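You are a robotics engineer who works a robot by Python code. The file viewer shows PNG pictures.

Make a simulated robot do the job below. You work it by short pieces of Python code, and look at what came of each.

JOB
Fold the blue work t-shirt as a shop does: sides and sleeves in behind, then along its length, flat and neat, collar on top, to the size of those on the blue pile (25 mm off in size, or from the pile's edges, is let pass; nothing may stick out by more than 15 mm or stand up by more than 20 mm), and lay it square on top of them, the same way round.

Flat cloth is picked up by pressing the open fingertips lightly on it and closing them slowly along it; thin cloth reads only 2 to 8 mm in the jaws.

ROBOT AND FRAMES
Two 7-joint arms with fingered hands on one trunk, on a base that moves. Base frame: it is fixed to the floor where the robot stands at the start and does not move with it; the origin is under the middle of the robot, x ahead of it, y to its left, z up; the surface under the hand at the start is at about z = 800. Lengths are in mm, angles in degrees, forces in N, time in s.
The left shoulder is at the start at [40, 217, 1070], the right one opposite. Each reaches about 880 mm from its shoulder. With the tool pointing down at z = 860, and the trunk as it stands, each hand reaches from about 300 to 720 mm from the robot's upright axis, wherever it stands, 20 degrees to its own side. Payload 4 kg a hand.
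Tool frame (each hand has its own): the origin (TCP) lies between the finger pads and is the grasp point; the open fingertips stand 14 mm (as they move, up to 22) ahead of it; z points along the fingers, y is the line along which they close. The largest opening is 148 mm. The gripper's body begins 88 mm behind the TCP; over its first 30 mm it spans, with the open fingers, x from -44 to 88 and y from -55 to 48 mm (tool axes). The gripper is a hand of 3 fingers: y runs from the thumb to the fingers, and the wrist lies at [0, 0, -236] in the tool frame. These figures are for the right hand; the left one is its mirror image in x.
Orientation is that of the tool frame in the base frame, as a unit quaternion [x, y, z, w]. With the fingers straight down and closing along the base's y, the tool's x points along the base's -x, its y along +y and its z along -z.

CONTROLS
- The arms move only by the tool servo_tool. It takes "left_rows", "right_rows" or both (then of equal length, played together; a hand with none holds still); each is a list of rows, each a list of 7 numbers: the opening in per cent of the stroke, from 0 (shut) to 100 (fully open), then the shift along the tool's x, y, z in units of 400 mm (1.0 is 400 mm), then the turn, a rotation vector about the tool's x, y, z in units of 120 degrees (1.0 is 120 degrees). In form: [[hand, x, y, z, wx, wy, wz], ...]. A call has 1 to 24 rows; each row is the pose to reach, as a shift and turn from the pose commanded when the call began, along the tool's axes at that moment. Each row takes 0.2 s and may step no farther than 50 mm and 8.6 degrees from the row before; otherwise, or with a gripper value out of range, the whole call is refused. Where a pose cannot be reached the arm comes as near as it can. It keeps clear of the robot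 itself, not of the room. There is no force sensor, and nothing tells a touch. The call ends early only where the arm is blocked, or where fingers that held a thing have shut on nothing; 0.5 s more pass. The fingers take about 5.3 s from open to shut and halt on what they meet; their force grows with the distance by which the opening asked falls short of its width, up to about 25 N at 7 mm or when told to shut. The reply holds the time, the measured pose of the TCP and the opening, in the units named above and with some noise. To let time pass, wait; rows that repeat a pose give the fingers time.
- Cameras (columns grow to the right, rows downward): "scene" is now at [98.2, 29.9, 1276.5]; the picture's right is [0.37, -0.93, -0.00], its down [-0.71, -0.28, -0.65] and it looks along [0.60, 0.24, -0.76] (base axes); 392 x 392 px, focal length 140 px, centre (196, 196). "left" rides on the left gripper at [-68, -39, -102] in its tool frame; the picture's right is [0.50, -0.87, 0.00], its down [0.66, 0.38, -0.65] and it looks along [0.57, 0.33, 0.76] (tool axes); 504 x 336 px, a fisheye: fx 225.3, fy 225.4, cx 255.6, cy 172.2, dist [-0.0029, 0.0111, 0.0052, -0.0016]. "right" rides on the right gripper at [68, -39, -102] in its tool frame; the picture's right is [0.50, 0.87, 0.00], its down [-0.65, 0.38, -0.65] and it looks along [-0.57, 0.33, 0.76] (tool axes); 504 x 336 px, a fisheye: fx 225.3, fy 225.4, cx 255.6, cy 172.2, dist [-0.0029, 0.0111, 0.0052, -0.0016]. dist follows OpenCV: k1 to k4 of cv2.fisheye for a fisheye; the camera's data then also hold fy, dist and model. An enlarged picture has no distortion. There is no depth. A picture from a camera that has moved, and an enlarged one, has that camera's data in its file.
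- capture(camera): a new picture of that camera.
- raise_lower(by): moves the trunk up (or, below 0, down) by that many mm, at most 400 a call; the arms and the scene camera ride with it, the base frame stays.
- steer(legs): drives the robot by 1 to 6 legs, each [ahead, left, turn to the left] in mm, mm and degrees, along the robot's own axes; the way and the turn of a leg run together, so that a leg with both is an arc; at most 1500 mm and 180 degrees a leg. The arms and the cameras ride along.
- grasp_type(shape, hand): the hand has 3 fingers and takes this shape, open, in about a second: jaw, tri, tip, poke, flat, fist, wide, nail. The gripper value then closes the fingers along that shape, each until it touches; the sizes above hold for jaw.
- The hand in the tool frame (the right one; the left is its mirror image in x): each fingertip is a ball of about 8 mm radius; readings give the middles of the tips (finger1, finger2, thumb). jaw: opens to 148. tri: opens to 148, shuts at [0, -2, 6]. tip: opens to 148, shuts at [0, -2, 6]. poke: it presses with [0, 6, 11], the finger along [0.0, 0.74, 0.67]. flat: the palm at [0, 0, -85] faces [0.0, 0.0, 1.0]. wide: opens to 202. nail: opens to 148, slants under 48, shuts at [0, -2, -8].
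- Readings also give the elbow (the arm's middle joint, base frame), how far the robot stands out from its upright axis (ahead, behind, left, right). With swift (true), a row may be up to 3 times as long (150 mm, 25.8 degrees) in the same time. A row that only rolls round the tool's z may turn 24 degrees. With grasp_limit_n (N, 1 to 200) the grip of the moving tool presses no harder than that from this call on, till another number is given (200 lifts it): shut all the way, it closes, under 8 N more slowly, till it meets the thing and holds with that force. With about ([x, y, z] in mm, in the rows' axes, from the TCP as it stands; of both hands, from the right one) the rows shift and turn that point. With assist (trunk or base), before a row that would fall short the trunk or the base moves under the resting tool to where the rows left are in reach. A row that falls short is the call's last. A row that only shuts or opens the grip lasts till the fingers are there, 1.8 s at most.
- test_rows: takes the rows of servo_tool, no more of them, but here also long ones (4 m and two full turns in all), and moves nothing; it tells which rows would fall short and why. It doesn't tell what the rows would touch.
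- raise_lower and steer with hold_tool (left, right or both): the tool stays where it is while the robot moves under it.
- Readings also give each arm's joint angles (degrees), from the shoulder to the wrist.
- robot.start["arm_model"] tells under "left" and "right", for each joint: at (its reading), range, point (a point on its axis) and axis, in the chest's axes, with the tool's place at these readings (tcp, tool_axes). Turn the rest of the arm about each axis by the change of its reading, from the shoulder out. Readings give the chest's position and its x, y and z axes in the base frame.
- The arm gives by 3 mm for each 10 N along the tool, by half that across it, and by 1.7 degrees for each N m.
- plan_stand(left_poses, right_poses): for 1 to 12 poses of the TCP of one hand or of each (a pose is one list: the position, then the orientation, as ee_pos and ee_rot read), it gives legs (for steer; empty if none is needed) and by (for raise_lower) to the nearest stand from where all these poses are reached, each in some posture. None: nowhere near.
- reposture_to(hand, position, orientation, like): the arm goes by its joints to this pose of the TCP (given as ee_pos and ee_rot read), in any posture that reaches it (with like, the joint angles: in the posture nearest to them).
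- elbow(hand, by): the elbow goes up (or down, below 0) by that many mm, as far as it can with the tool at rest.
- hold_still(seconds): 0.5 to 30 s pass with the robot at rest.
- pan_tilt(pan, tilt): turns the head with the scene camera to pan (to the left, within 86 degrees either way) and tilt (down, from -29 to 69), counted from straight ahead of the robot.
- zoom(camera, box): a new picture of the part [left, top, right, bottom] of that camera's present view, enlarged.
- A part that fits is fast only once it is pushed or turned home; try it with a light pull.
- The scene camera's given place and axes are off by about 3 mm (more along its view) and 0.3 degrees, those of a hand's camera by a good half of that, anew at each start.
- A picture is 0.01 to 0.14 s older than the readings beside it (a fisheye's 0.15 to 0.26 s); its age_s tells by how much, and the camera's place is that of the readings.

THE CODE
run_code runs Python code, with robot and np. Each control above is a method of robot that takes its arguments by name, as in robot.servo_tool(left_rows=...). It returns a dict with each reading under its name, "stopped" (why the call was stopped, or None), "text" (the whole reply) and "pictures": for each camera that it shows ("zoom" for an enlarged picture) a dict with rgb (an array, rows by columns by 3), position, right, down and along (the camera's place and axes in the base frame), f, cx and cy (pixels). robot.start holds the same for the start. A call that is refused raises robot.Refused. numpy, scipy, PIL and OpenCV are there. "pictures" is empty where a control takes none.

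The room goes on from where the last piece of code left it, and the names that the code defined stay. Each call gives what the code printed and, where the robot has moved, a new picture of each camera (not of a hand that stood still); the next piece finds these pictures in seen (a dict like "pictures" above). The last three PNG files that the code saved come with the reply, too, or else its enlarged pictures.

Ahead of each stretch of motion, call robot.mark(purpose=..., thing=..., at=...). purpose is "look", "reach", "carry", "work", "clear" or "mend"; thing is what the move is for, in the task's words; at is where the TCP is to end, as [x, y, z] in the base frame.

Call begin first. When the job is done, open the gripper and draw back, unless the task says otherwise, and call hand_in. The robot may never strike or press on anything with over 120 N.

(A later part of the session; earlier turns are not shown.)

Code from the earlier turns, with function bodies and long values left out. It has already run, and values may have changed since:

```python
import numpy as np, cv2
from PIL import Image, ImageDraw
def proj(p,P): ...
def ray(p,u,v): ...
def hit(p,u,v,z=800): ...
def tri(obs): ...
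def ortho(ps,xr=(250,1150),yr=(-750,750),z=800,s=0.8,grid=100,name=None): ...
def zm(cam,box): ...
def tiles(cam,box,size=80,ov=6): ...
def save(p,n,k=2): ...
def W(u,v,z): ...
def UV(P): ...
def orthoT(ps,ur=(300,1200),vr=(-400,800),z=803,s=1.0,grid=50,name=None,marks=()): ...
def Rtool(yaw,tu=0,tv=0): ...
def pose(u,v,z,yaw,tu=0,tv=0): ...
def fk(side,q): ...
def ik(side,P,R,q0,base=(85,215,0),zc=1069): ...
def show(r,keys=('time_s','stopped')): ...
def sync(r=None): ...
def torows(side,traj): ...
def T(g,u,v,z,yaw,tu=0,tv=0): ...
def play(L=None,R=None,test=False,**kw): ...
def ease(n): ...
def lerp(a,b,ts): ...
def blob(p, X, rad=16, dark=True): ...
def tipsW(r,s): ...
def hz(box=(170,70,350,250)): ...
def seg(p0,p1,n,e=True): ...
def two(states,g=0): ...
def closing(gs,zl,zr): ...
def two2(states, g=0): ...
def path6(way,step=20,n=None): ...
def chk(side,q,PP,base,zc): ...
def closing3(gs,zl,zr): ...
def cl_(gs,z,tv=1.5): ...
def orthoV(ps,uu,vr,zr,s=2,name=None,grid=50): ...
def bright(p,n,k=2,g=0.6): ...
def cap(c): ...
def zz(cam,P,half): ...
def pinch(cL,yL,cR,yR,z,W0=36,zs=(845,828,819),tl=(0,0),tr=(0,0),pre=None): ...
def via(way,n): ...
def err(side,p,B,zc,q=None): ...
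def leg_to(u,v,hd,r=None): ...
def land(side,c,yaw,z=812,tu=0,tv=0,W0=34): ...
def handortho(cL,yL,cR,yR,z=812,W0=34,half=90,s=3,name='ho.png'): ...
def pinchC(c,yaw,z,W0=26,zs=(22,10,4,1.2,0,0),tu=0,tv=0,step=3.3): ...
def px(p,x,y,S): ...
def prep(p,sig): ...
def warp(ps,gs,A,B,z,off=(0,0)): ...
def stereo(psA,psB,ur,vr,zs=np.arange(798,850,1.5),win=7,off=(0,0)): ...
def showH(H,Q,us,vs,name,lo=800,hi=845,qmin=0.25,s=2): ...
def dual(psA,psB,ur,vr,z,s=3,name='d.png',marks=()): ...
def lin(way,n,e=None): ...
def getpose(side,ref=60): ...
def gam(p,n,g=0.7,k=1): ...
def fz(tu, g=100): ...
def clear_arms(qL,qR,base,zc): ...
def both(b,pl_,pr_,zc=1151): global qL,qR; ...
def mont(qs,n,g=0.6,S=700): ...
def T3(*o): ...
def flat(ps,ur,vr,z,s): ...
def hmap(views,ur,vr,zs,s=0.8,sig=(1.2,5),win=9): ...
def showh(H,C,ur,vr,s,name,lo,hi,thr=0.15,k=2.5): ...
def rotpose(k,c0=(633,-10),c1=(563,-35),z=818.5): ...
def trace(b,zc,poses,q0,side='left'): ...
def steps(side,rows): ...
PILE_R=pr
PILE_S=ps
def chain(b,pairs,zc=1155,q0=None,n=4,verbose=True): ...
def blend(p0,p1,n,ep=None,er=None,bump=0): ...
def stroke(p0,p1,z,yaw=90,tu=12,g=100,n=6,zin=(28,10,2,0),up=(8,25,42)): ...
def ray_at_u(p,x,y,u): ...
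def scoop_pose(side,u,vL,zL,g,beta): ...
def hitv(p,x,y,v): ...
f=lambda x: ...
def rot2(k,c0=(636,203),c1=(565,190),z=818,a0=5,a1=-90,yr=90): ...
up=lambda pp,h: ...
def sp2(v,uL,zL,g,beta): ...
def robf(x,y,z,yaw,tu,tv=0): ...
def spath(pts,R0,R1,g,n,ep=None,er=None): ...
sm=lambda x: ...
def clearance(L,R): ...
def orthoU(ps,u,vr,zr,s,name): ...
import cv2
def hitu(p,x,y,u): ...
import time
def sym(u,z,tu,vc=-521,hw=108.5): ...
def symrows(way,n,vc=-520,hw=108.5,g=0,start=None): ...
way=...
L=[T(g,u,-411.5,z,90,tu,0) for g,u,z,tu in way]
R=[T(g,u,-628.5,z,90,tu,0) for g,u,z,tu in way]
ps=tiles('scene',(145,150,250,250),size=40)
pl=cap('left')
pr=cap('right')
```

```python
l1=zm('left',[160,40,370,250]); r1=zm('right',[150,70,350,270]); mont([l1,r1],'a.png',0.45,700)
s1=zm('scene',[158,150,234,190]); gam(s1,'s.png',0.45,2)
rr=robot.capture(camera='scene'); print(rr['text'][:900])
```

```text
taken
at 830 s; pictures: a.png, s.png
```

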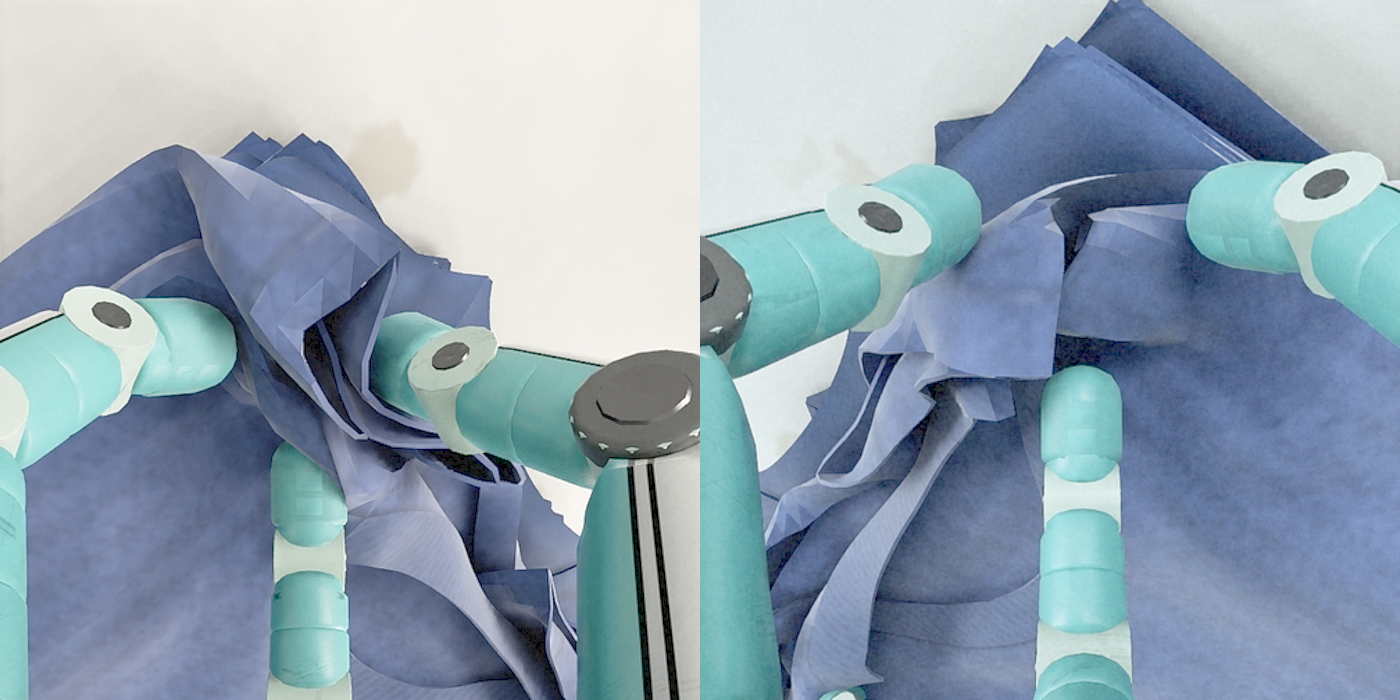

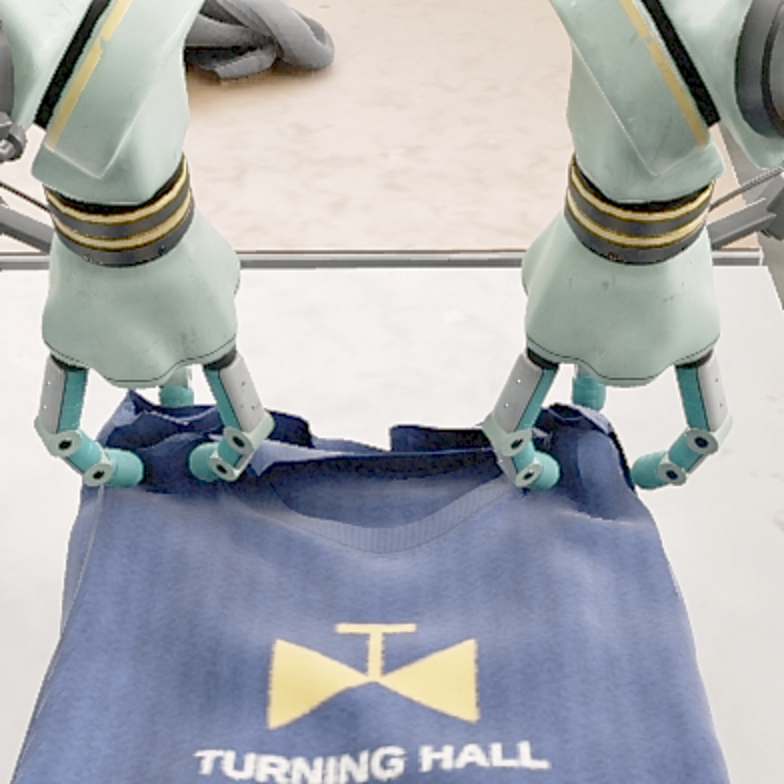

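```python
way=[(35,784,905,17),(38,793,905,19),(40,803,905,22),(40,814,904,24),(40,825,904,27),(40,837,904,30),(40,849,906,33),(40,858,912,35)]
L=[T(g,u,-411.5,z,90,tu,0) for g,u,z,tu in way]; R=[T(min(g,34),u,-627,z,90,tu,0) for g,u,z,tu in way]
rt=play(L,R,test=True)
if 'every row is in reach' in rt['text']:
    r=play(L,R); time.sleep(0.5)
    ps=tiles('scene',(145,145,250,250),size=40)
    orthoT(ps,(430,900),(-720,-320),z=885,s=2.2,name='o.png')
    pl=cap('left'); pr=cap('right'); gam(pl,'l.png',0.5,2); gam(pr,'r.png',0.5,2)
```

```text
every row is in reach
left fingertips at the last pose, as now bent (base frame): [[815.0, -456.0, 900.0], [815.0, -497.0, 903.0], [842.0, -483.0, 920.0]]
right fingertips at the last pose, as now bent (base frame): [[794.0, -720.0, 897.0], [798.0, -667.0, 897.0], [832.0, -697.0, 924.0]]
t 832.7 stopped None base [  74.4 -519.5] -4.7 chest z 1135.9
left uvz [ 859.  -411.5  912.2] w 57.2 tips [[-32.1, 18.5, 6.1], [32.2, 19.6, 6.2], [0.6, -36.9, 6.7]] q [96.5, 8.4, -116.8, 46.7, -107.8, 56.9, 31.3]
right uvz [ 858.9 -626.7  911.9] w 50.2 tips [[28.4, 15.7, 6.1], [-28.2, 15.8, 6.8], [-0.5, -32.5, 5.6]] q [96.6, 6.2, -118.3, 44.6, -105.5, 56.6, 30.7]
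TEXT ["left joints allow a turn about the tool's z of: [200.0, -150.0]", "right joints allow a turn about the tool's z of: [150.0, -200.0]"]
at 833 s; pictures: scene, right, left, o.png, l.png, r.png
```

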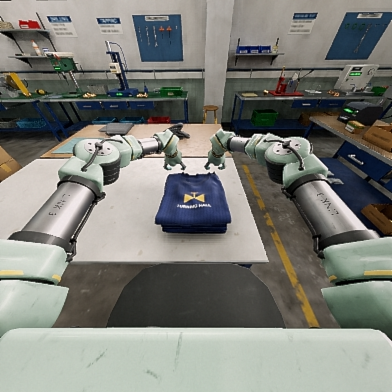

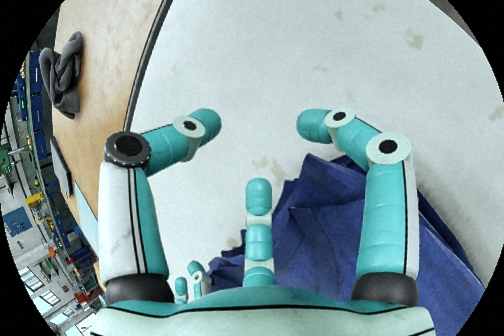

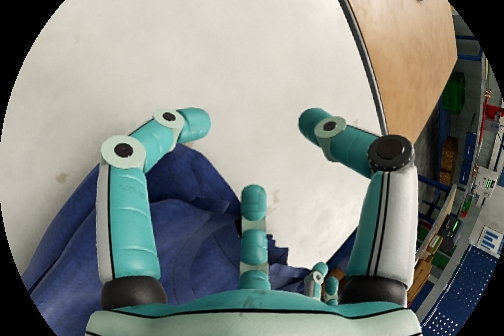

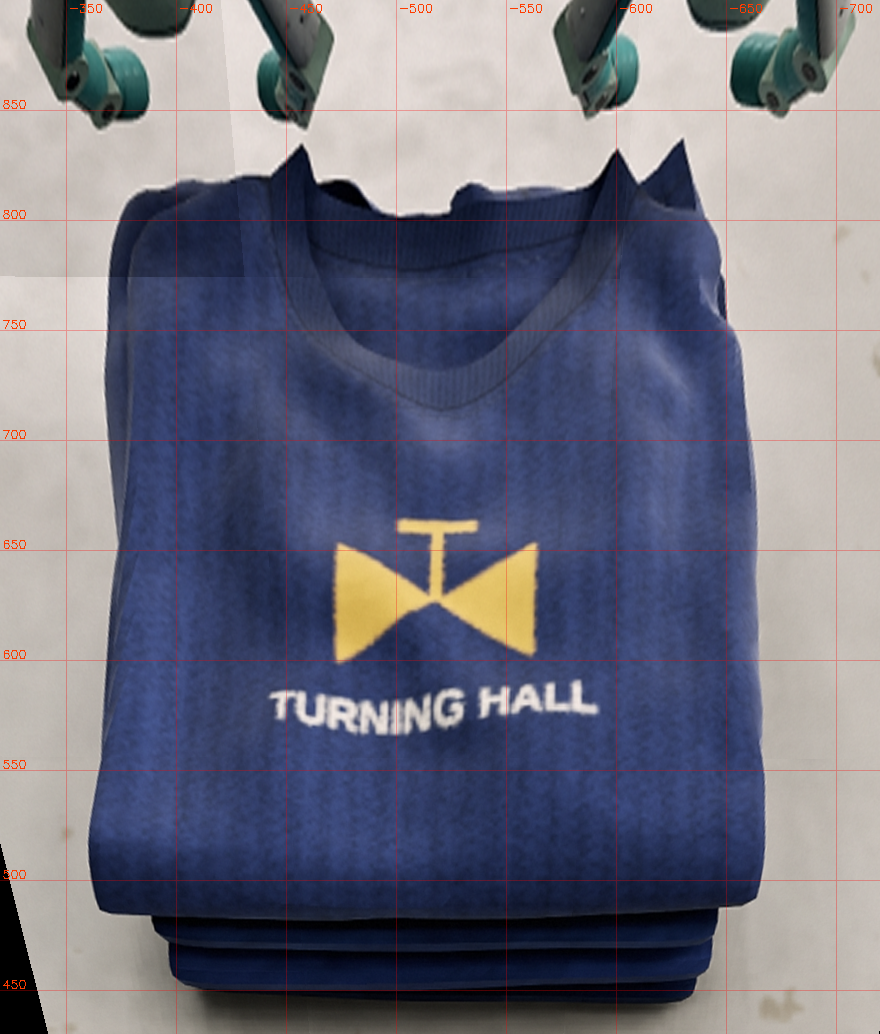

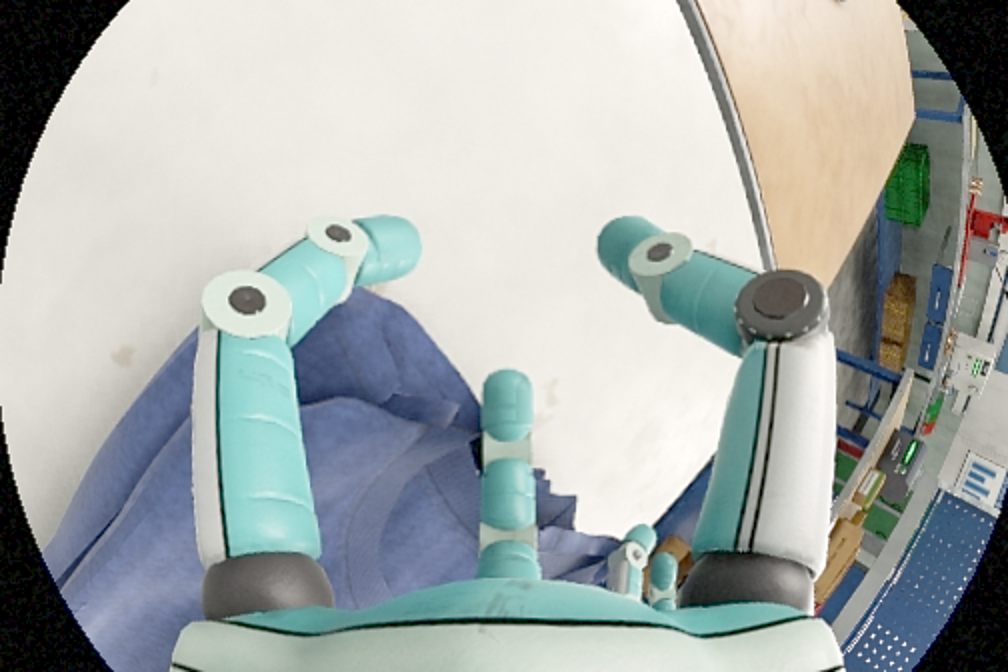

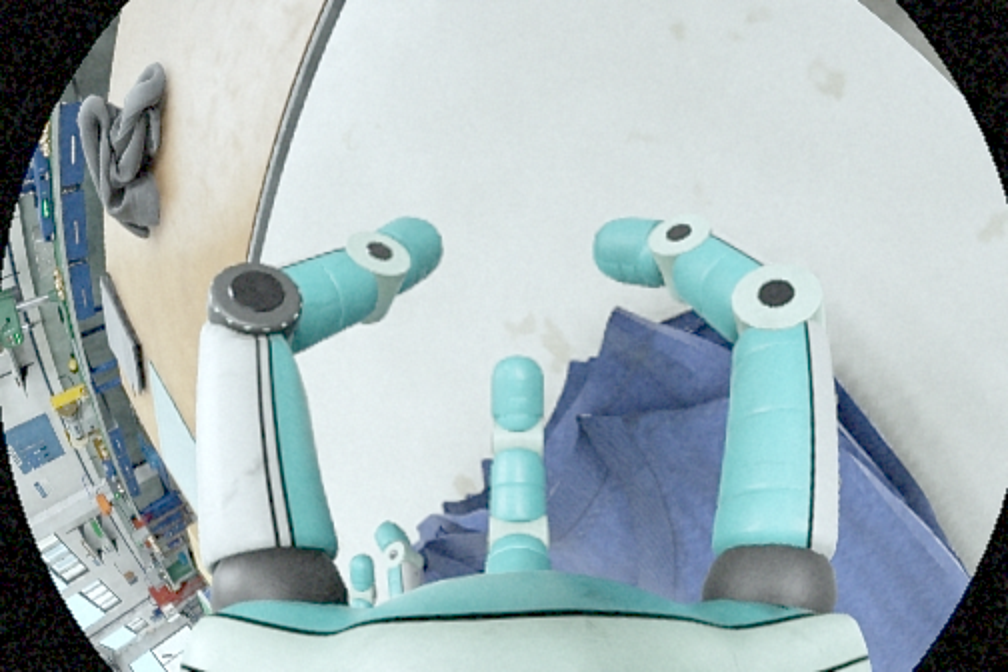

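```python
S0=tiles('scene',(150,160,240,240),size=30); L0=tiles('left',(20,130,330,310),size=90); R0=tiles('right',(190,140,490,310),size=90)
s1=zm('scene',[160,160,230,200]); gam(s1,'s.png',0.45,3)
l1=zm('left',[110,130,320,310]); r1=zm('right',[200,130,410,310]); mont([l1,r1],'a.png',0.42,800)
```

```text
at 833 s; pictures: s.png, a.png
```

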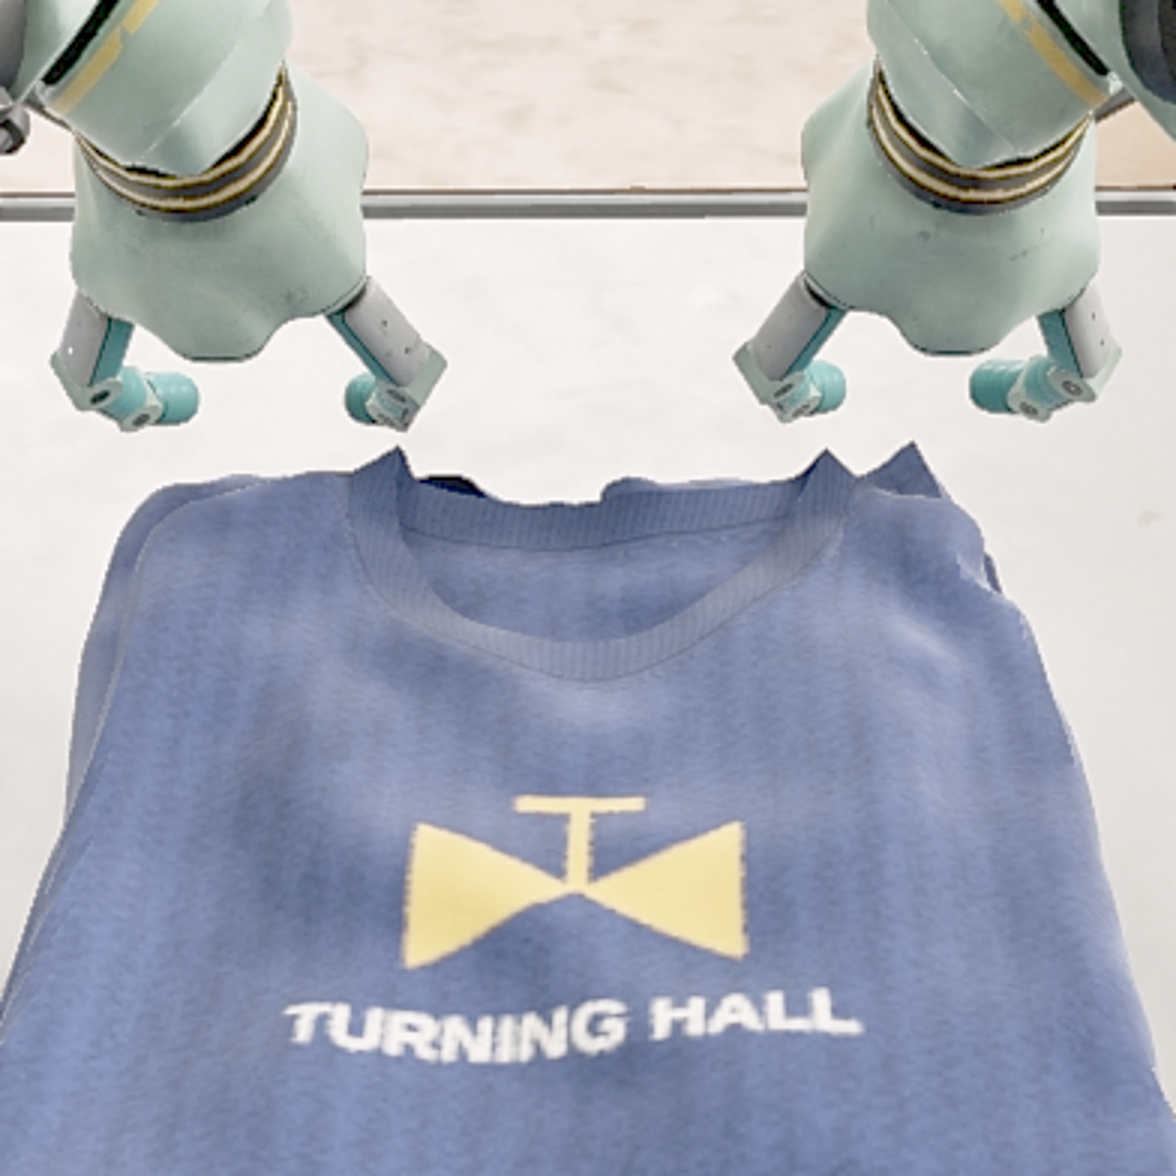

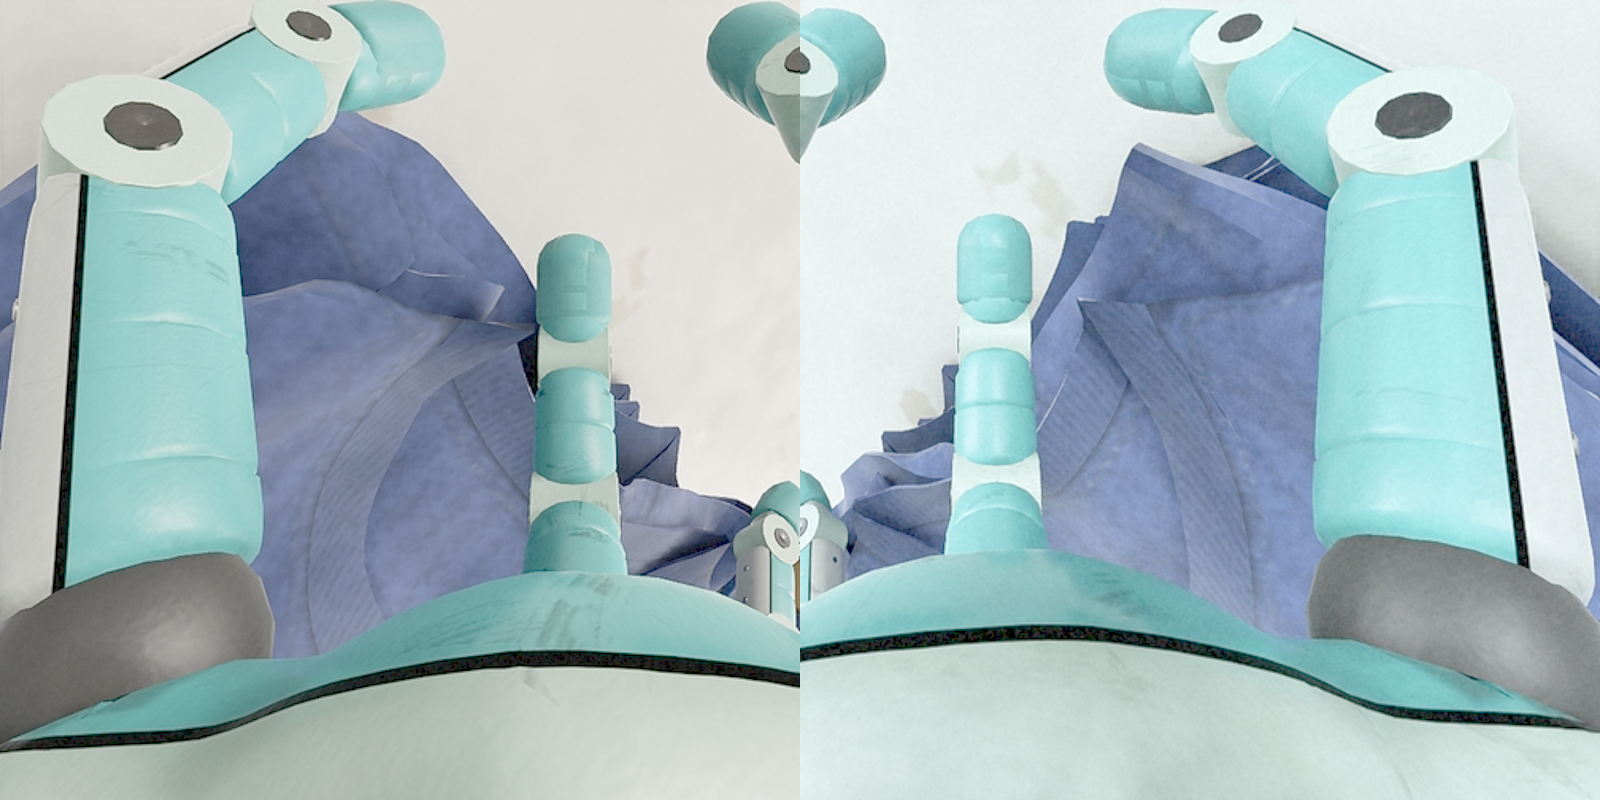

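```python
for nm,obs in [('tipR',[px(s1,827,450,1176),px(r1,280,298,800)]),('hemR',[px(s1,913,441,1176),px(r1,340,145,800)]),('tipL',[px(s1,398,446,1176),px(l1,535,325,800)]),('neck front',[px(s1,595,678,1176),px(r1,455,600,800)])]:
    P,e=tri(obs); print(nm,UV(P).round(0),e)
robot.mark(purpose='clear',thing='folded shirt on the pile',at=[float(x) for x in W(700,-430,1020)])
L=via([[40,858,-411.5,912,90,35,0],[40,840,-415,960,90,28,0],[40,770,-424,1005,90,12,0],[40,700,-430,1020,90,0,0]],12)
R=via([[34,858,-627,912,90,35,0],[36,840,-622,960,90,28,0],[40,770,-610,1005,90,12,0],[40,700,-602,1020,90,0,0]],12)
print(steps('left',L),steps('right',R)); r=play(L,R); time.sleep(0.4)
L1=tiles('left',(20,0,400,200),size=90); R1=tiles('right',(110,0,490,200),size=90)
print(UV(L1[0]['position']),UV(R1[0]['position']))
orthoT(L1,(430,900),(-720,-320),z=885,s=2.2,name='a.png'); orthoT(R1,(430,900),(-720,-320),z=885,s=2.2,name='b.png')
```

```text
tipR [ 825. -601.  888.] [array([0.7, 0.6]), array([-2.3,  0.8])]
hemR [ 841. -634.  879.] [array([3.2, 2. ]), array([-9.6,  4.3])]
tipL [ 831. -457.  886.] [array([-0.7,  0.8]), array([2.5, 0.8])]
neck front [ 726. -533.  865.] [array([11.4,  8.8]), array([-26. ,   8.2])]
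[22.9  4.3] [23.   4.3]
t 836.4 stopped None base [  74.4 -519.5] -4.7 chest z 1135.9
left uvz [ 701.  -430.9 1020.8] w 57.2 tips [[-32.1, 18.5, 6.1], [32.2, 19.6, 6.2], [0.6, -36.9, 6.7]] q [112.2, 7.8, -117.6, 50.8, -90.6, 104.1, 3.9]
right uvz [ 699.9 -601.5 1020.6] w 58.5 tips [[31.5, 18.8, 6.6], [-32.2, 19.5, 5.5], [-0.5, -37.7, 6.5]] q [112.1, 5.4, -118.2, 49.1, -89.3, 103.9, 4.3]
TEXT ["left joints allow a turn about the tool's z of: [170.0, -170.0]", "right joints allow a turn about the tool's z of: [170.0, -170.0]"]
[ 740.2 -362.6 1123.1] [ 739.  -670.6 1123.6]
at 836 s; pictures: scene, right, left, a.png, b.png
```

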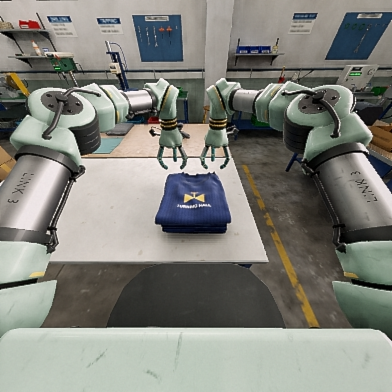

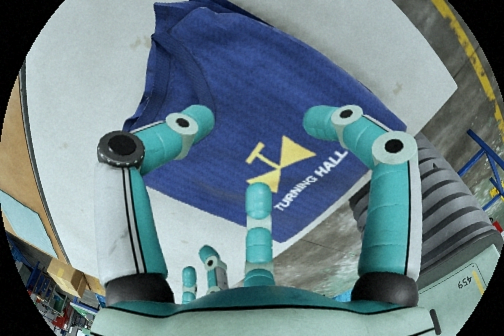

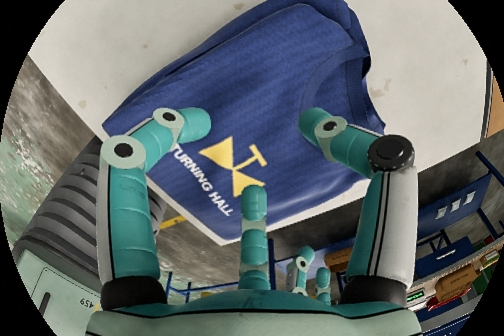

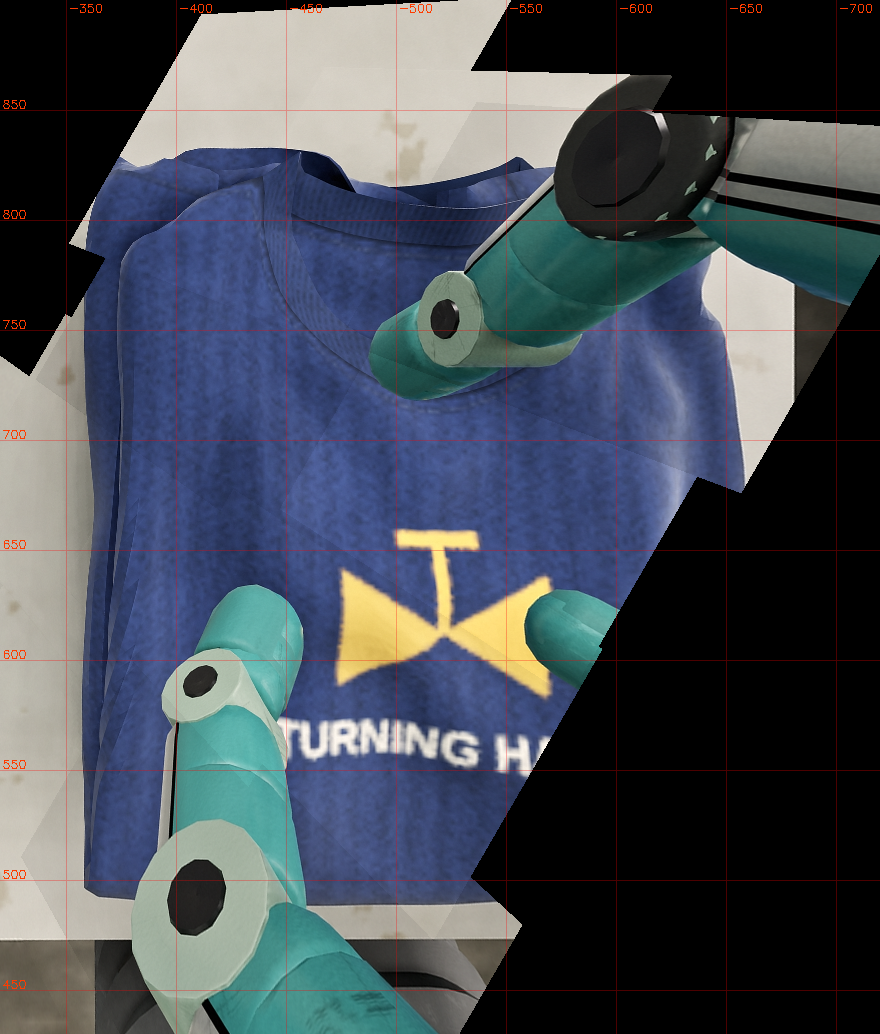

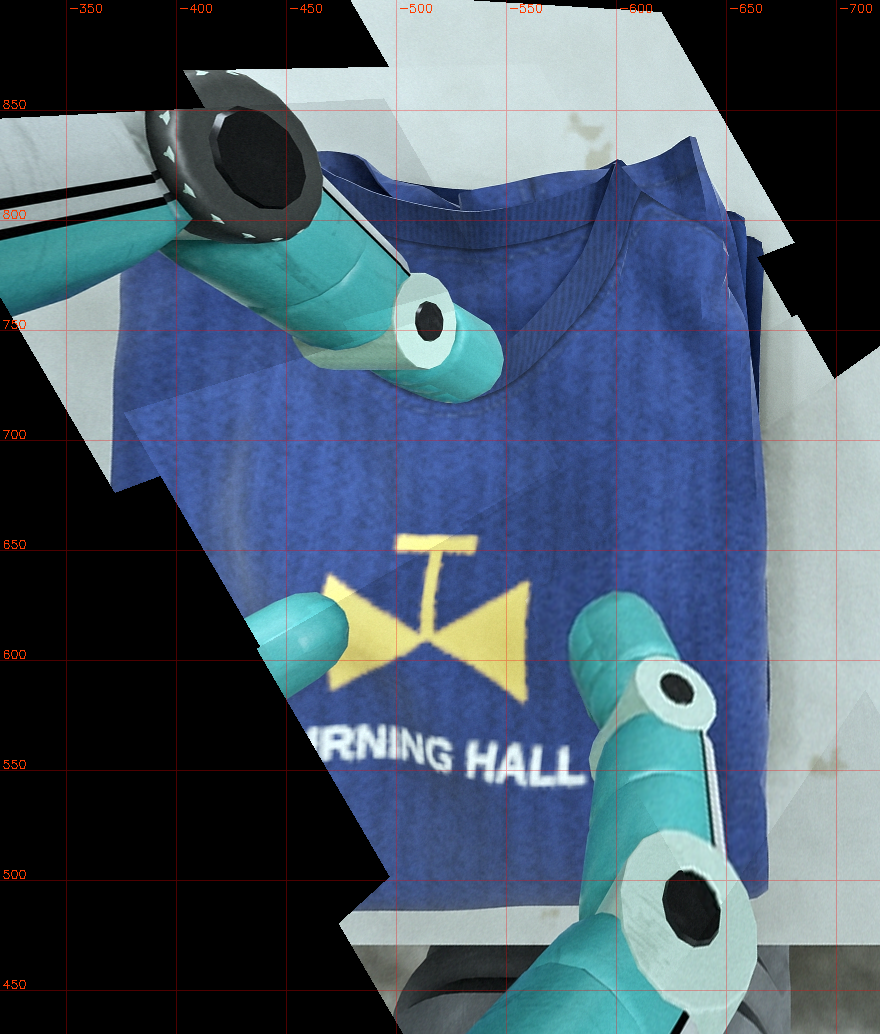

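```python
S1=tiles('scene',(150,165,240,240),size=28)
```

```text
at 836 s; pictures: 2053_zoom.png, 2054_zoom.png, 2055_zoom.png
```

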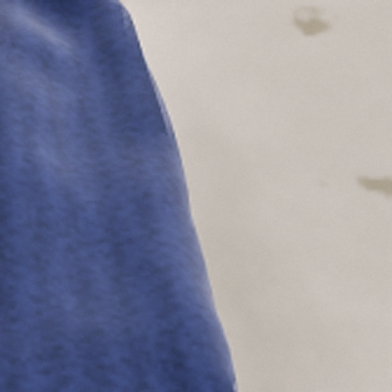

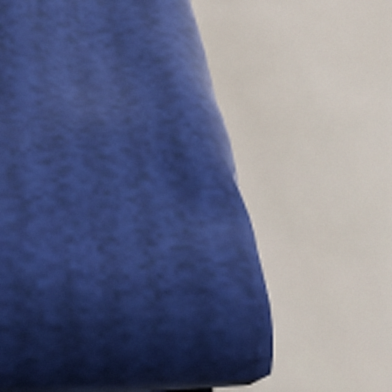

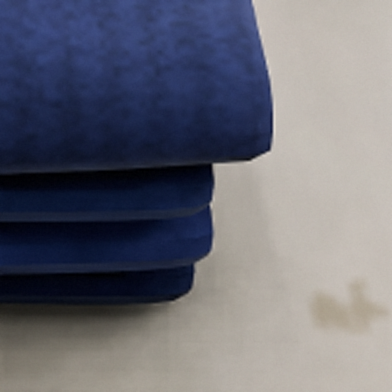

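```python
import inspect, time
print(getpose('left',90), getpose('right',90))
```

```text
[np.float64(700.0), np.float64(-429.99999999999994), np.float64(1019.9999999999998), np.float64(90.0), np.float64(0.0), np.float64(0.0)] [np.float64(699.9999999999999), np.float64(-602.0), np.float64(1020.0), np.float64(90.0), np.float64(0.0), np.float64(0.0)]
at 836 s; pictures: none, as the robot has not moved
```

```python
print(type(S1),len(S1),type(L1),len(L1),type(R1),len(R1))
ur=(450,880); vr=(-700,-330)
zs=np.arange(850,916,2.0)
H,C=hmap([S1,L1,R1],ur,vr,zs)
showh(H,C,ur,vr,0.8,'h.png',850,910)
a=cap('left'); b=cap('right'); c=cap('scene')
Image.fromarray(np.concatenate([cv2.resize(a['rgb'],None,fx=1.6,fy=1.6),cv2.resize(b['rgb'],None,fx=1.6,fy=1.6)],1)).save('hands.png')
Image.fromarray(cv2.resize(c['rgb'],None,fx=2.5,fy=2.5,interpolation=cv2.INTER_CUBIC)).save('scene.png')
```

```text
<class 'list'> 16 <class 'list'> 15 <class 'list'> 15
at 836 s; pictures: h.png, hands.png, scene.png
```

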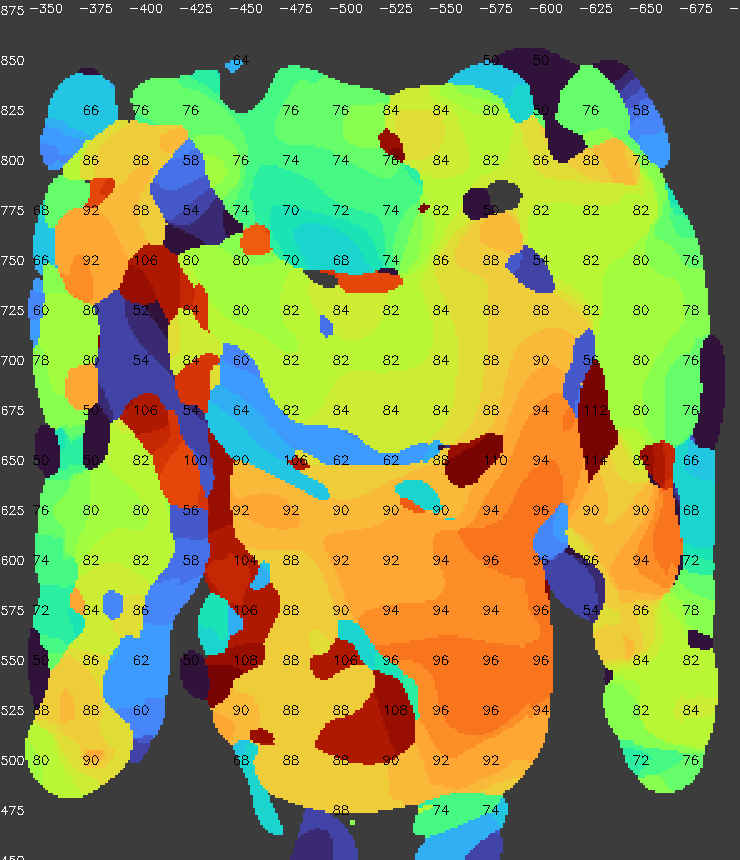

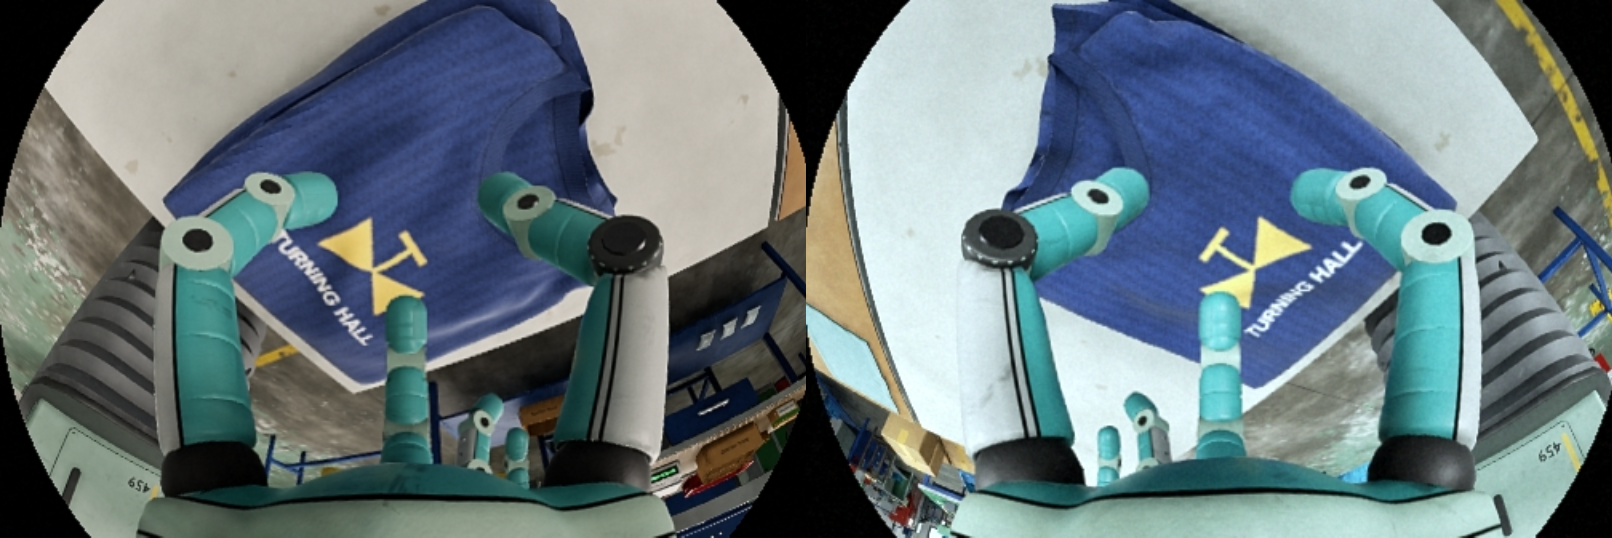

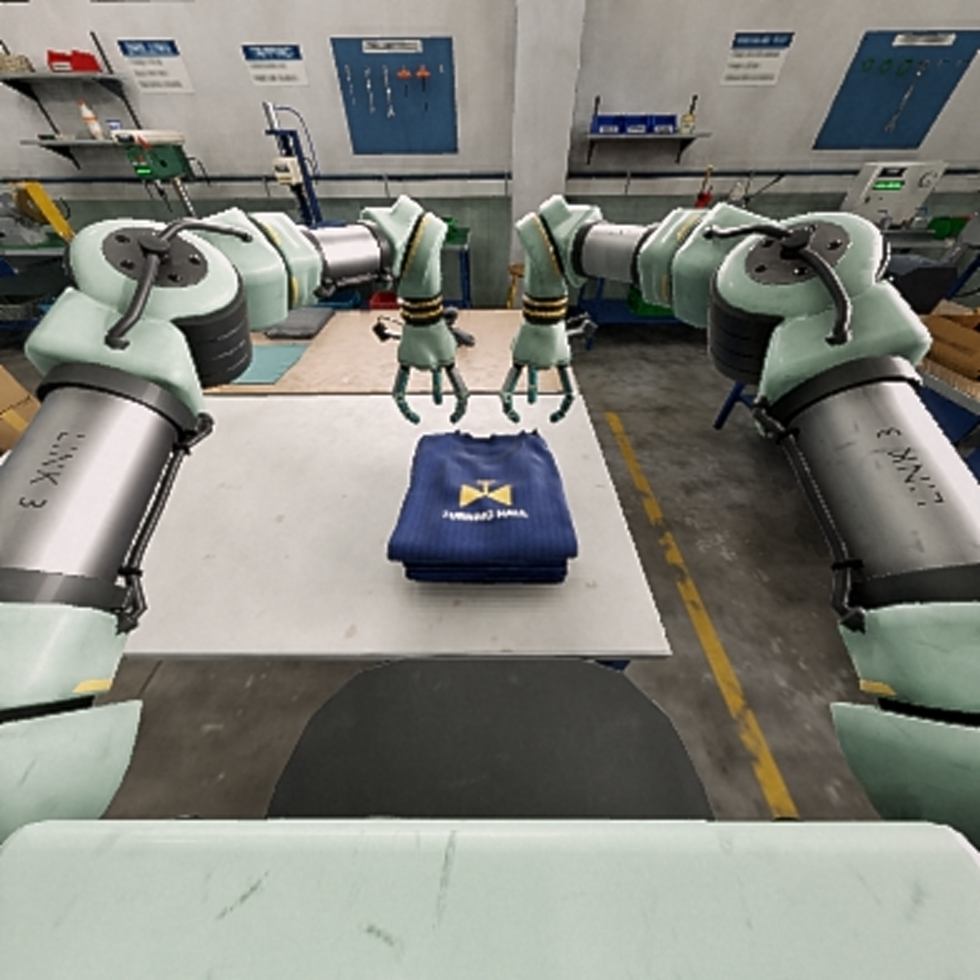

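```python
def gam2(im,g=0.6): return (255*(im/255.)**g).astype(np.uint8)
orthoT(L1,(460,870),(-480,-320),880,2.4,25,'l.png')
orthoT(R1,(460,870),(-710,-550),880,2.4,25,'r.png')
im=np.concatenate([np.array(Image.open('l.png')),np.array(Image.open('r.png'))],1)
Image.fromarray(gam2(im,0.7)).save('lr.png')
print(UV(np.array(L1[0]['position'])),UV(np.array(R1[0]['position'])))
z=zm('scene',[145,160,245,245]); Image.fromarray(gam2(z['rgb'],0.65)).save('sz.png'); print(z['rgb'].shape, UV(np.array(z['position'])))
```

```text
[ 740.2 -362.6 1123.1] [ 739.  -670.6 1123.6]
(392, 392, 3) [ 179.8 -523.9 1349.2]
at 836 s; pictures: r.png, lr.png, sz.png
```

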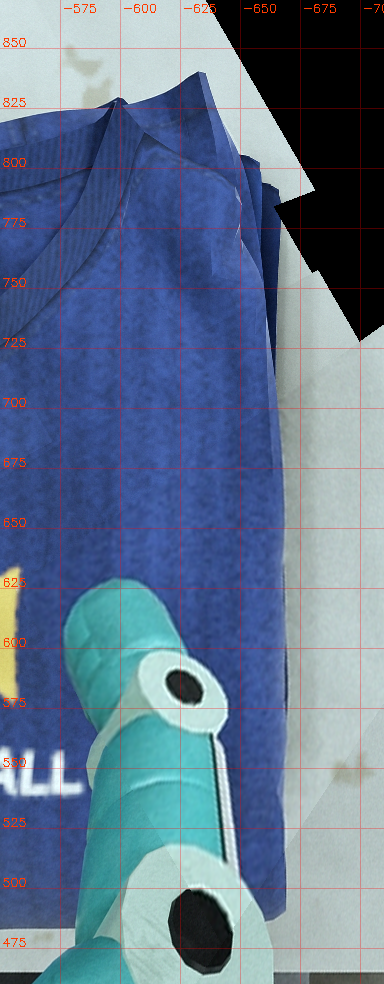

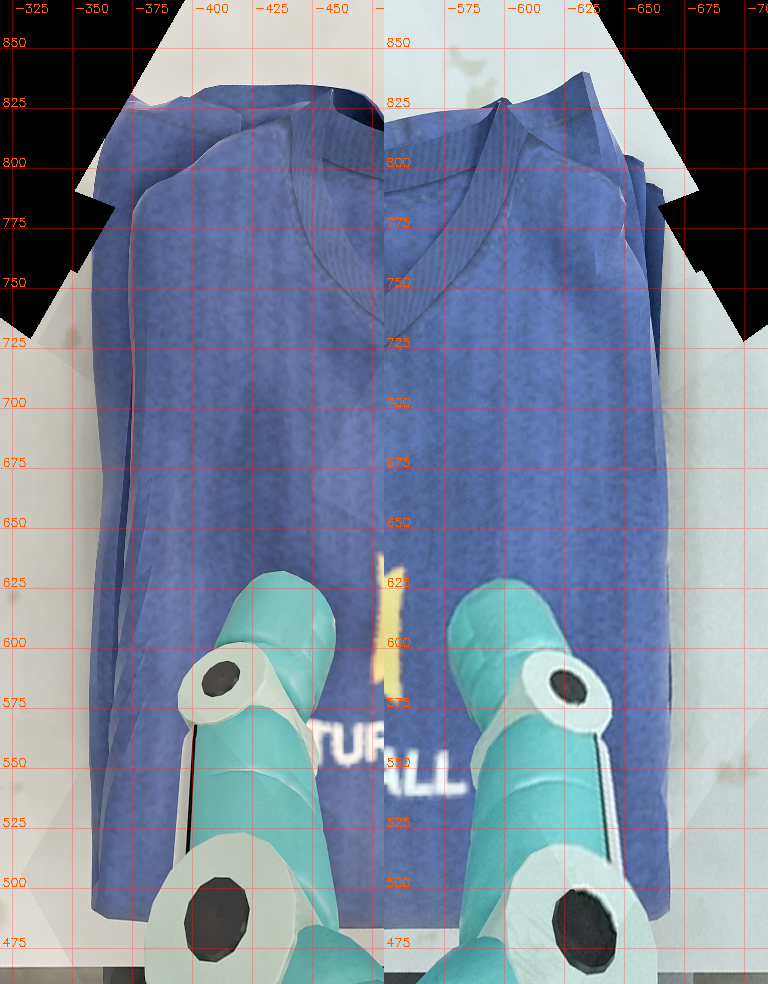

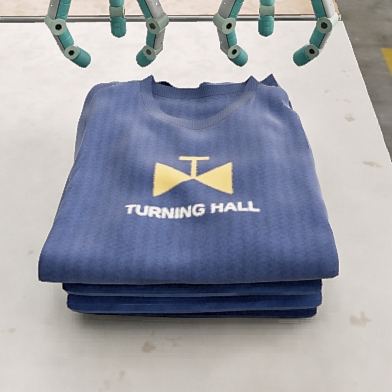

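```python
print(type(PILE_R),len(PILE_R),type(PILE_S),len(PILE_S))
for nm,P_ in (('R',PILE_R),('S',PILE_S)):
    p0=P_[0] if isinstance(P_,list) else P_
    print(nm,UV(np.array(p0['position'])))
orthoT(PILE_R,(460,870),(-700,-340),850,2.0,25,'a.png'); orthoT(PILE_S,(460,870),(-700,-340),850,2.0,25,'b.png')
im=np.concatenate([np.array(Image.open('a.png')),np.array(Image.open('b.png'))],1)
Image.fromarray(gam2(im,0.7)).save('ab.png')
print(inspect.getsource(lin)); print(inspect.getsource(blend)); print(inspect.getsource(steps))
b=(74.4,-519.5,0)
try:
    chain(b,[((700,-430,1020,90,0,0),(700,-602,1020,90,0,0)),((601,-299,872,60,0,0),(601,-727,872,120,0,0)),((601,-331,872,60,0,0),(601,-700,872,120,0,0))],zc=1136)
except Exception as e: print('ERR',e)
```

```text
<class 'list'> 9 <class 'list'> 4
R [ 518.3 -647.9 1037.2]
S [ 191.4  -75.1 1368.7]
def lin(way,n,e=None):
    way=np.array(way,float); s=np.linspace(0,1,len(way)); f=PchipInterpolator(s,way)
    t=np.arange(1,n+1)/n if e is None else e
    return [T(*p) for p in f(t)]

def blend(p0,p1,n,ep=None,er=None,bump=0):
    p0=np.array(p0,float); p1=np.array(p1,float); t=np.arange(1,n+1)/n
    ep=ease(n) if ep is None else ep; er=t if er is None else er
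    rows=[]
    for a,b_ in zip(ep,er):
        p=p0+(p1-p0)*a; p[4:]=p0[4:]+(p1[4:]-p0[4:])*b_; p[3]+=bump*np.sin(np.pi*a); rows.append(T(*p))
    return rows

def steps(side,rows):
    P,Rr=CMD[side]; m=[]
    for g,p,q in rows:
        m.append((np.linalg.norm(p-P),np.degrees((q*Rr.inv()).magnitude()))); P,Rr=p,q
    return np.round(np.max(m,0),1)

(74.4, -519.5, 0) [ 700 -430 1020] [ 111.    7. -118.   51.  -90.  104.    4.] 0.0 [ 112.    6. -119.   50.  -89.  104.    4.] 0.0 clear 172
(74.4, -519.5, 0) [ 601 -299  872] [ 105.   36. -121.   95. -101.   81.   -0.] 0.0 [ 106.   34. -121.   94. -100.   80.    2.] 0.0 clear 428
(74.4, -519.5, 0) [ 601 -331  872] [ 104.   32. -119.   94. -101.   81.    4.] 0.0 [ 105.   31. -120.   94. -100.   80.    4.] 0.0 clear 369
at 836 s; pictures: a.png, b.png, ab.png
```

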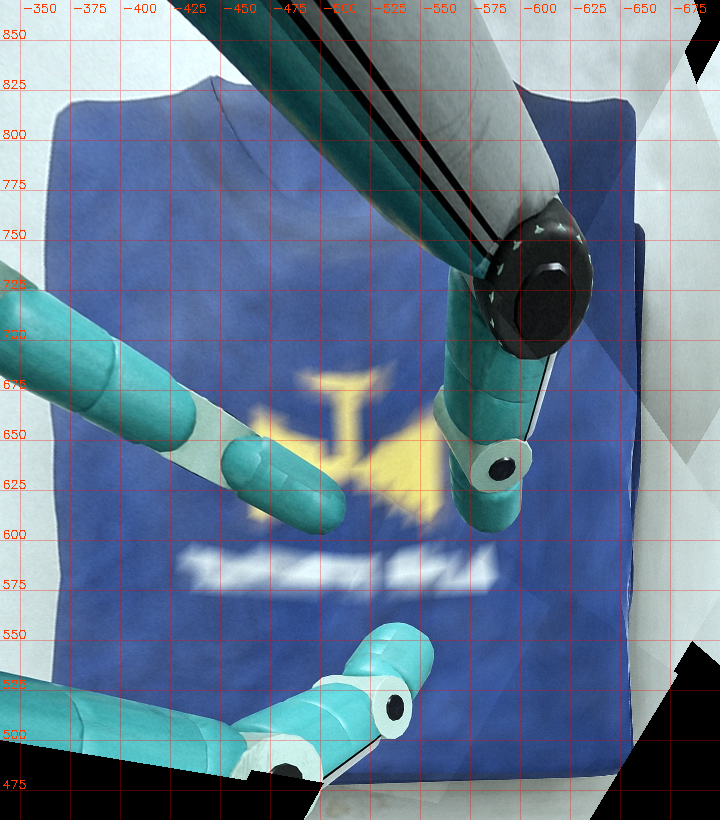

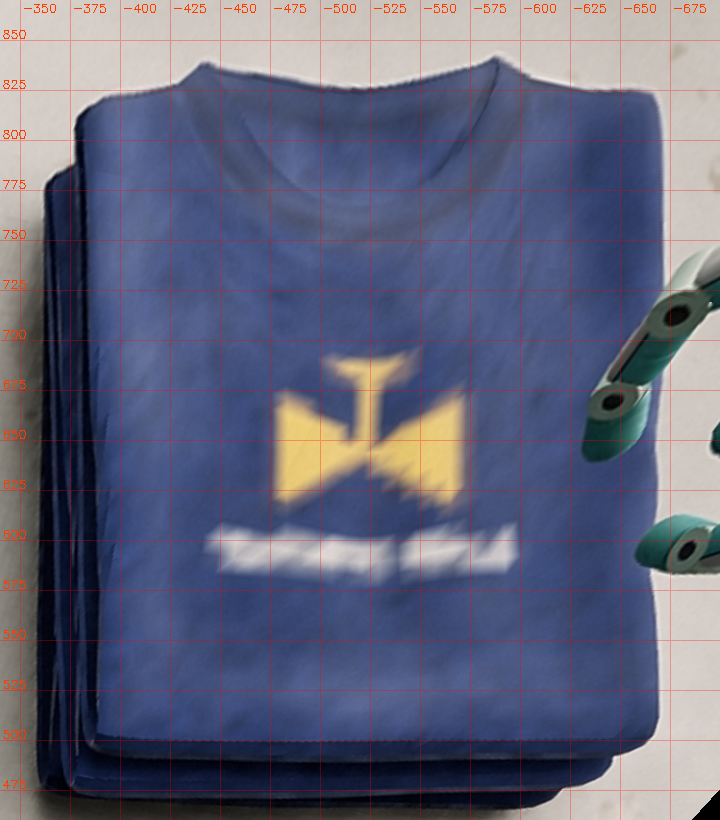

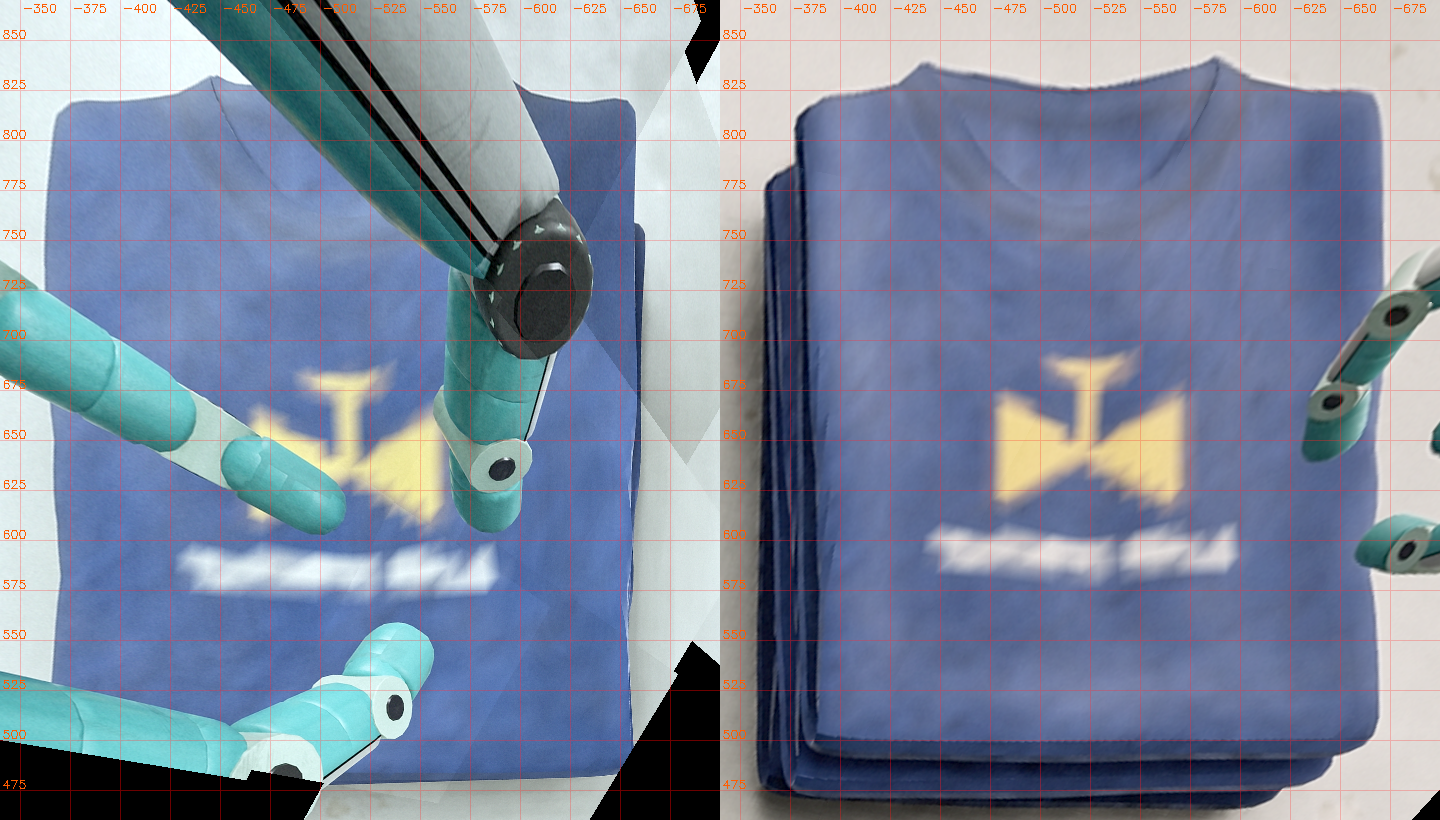

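```python
robot.mark(purpose='reach',thing='side edges of the folded blue work t-shirt',at=[float(x) for x in W(601,-299,873)])
n=17
Lr=via([(40,700,-430,1020,90,0,0),(68,650,-335,985,74,0,0),(90,610,-298,925,63,0,0),(100,601,-297,873,60,0,0)],n)
Rr=via([(40,700,-602,1020,90,0,0),(68,650,-694,985,106,0,0),(90,610,-729,925,117,0,0),(100,601,-730,873,120,0,0)],n)
print(steps('left',Lr),steps('right',Rr))
r=play(Lr,Rr)
print(np.round(tipsW(r,'left')),np.round(tipsW(r,'right')))
```

```text
[19.5  2.8] [19.2  2.8]
t 841.0 stopped None base [  74.4 -519.5] -4.7 chest z 1136.8
left uvz [ 601.9 -297.   873. ] w 146.6 tips [[-71.1, 41.2, 6.1], [71.1, 41.5, 6.0], [0.8, -82.1, 5.8]] q [106.4, 36.7, -121.4, 94.4, -100.7, 80.2, -0.9]
right uvz [ 601.4 -729.7  872.8] w 147.9 tips [[71.3, 41.0, 5.5], [-71.1, 40.9, 5.7], [-0.4, -82.0, 6.4]] q [106.5, 33.5, -121.8, 93.9, -99.3, 79.2, 1.4]
TEXT ["left joints allow a turn about the tool's z of: [170.0, -180.0]", "right joints allow a turn about the tool's z of: [200.0, -170.0]"]
[[ 602. -215.  867.]
 [ 530. -338.  867.]
 [ 673. -339.  867.]] [[ 601. -812.  867.]
 [ 531. -688.  867.]
 [ 672. -689.  866.]]
at 841 s; pictures: scene, right, left
```

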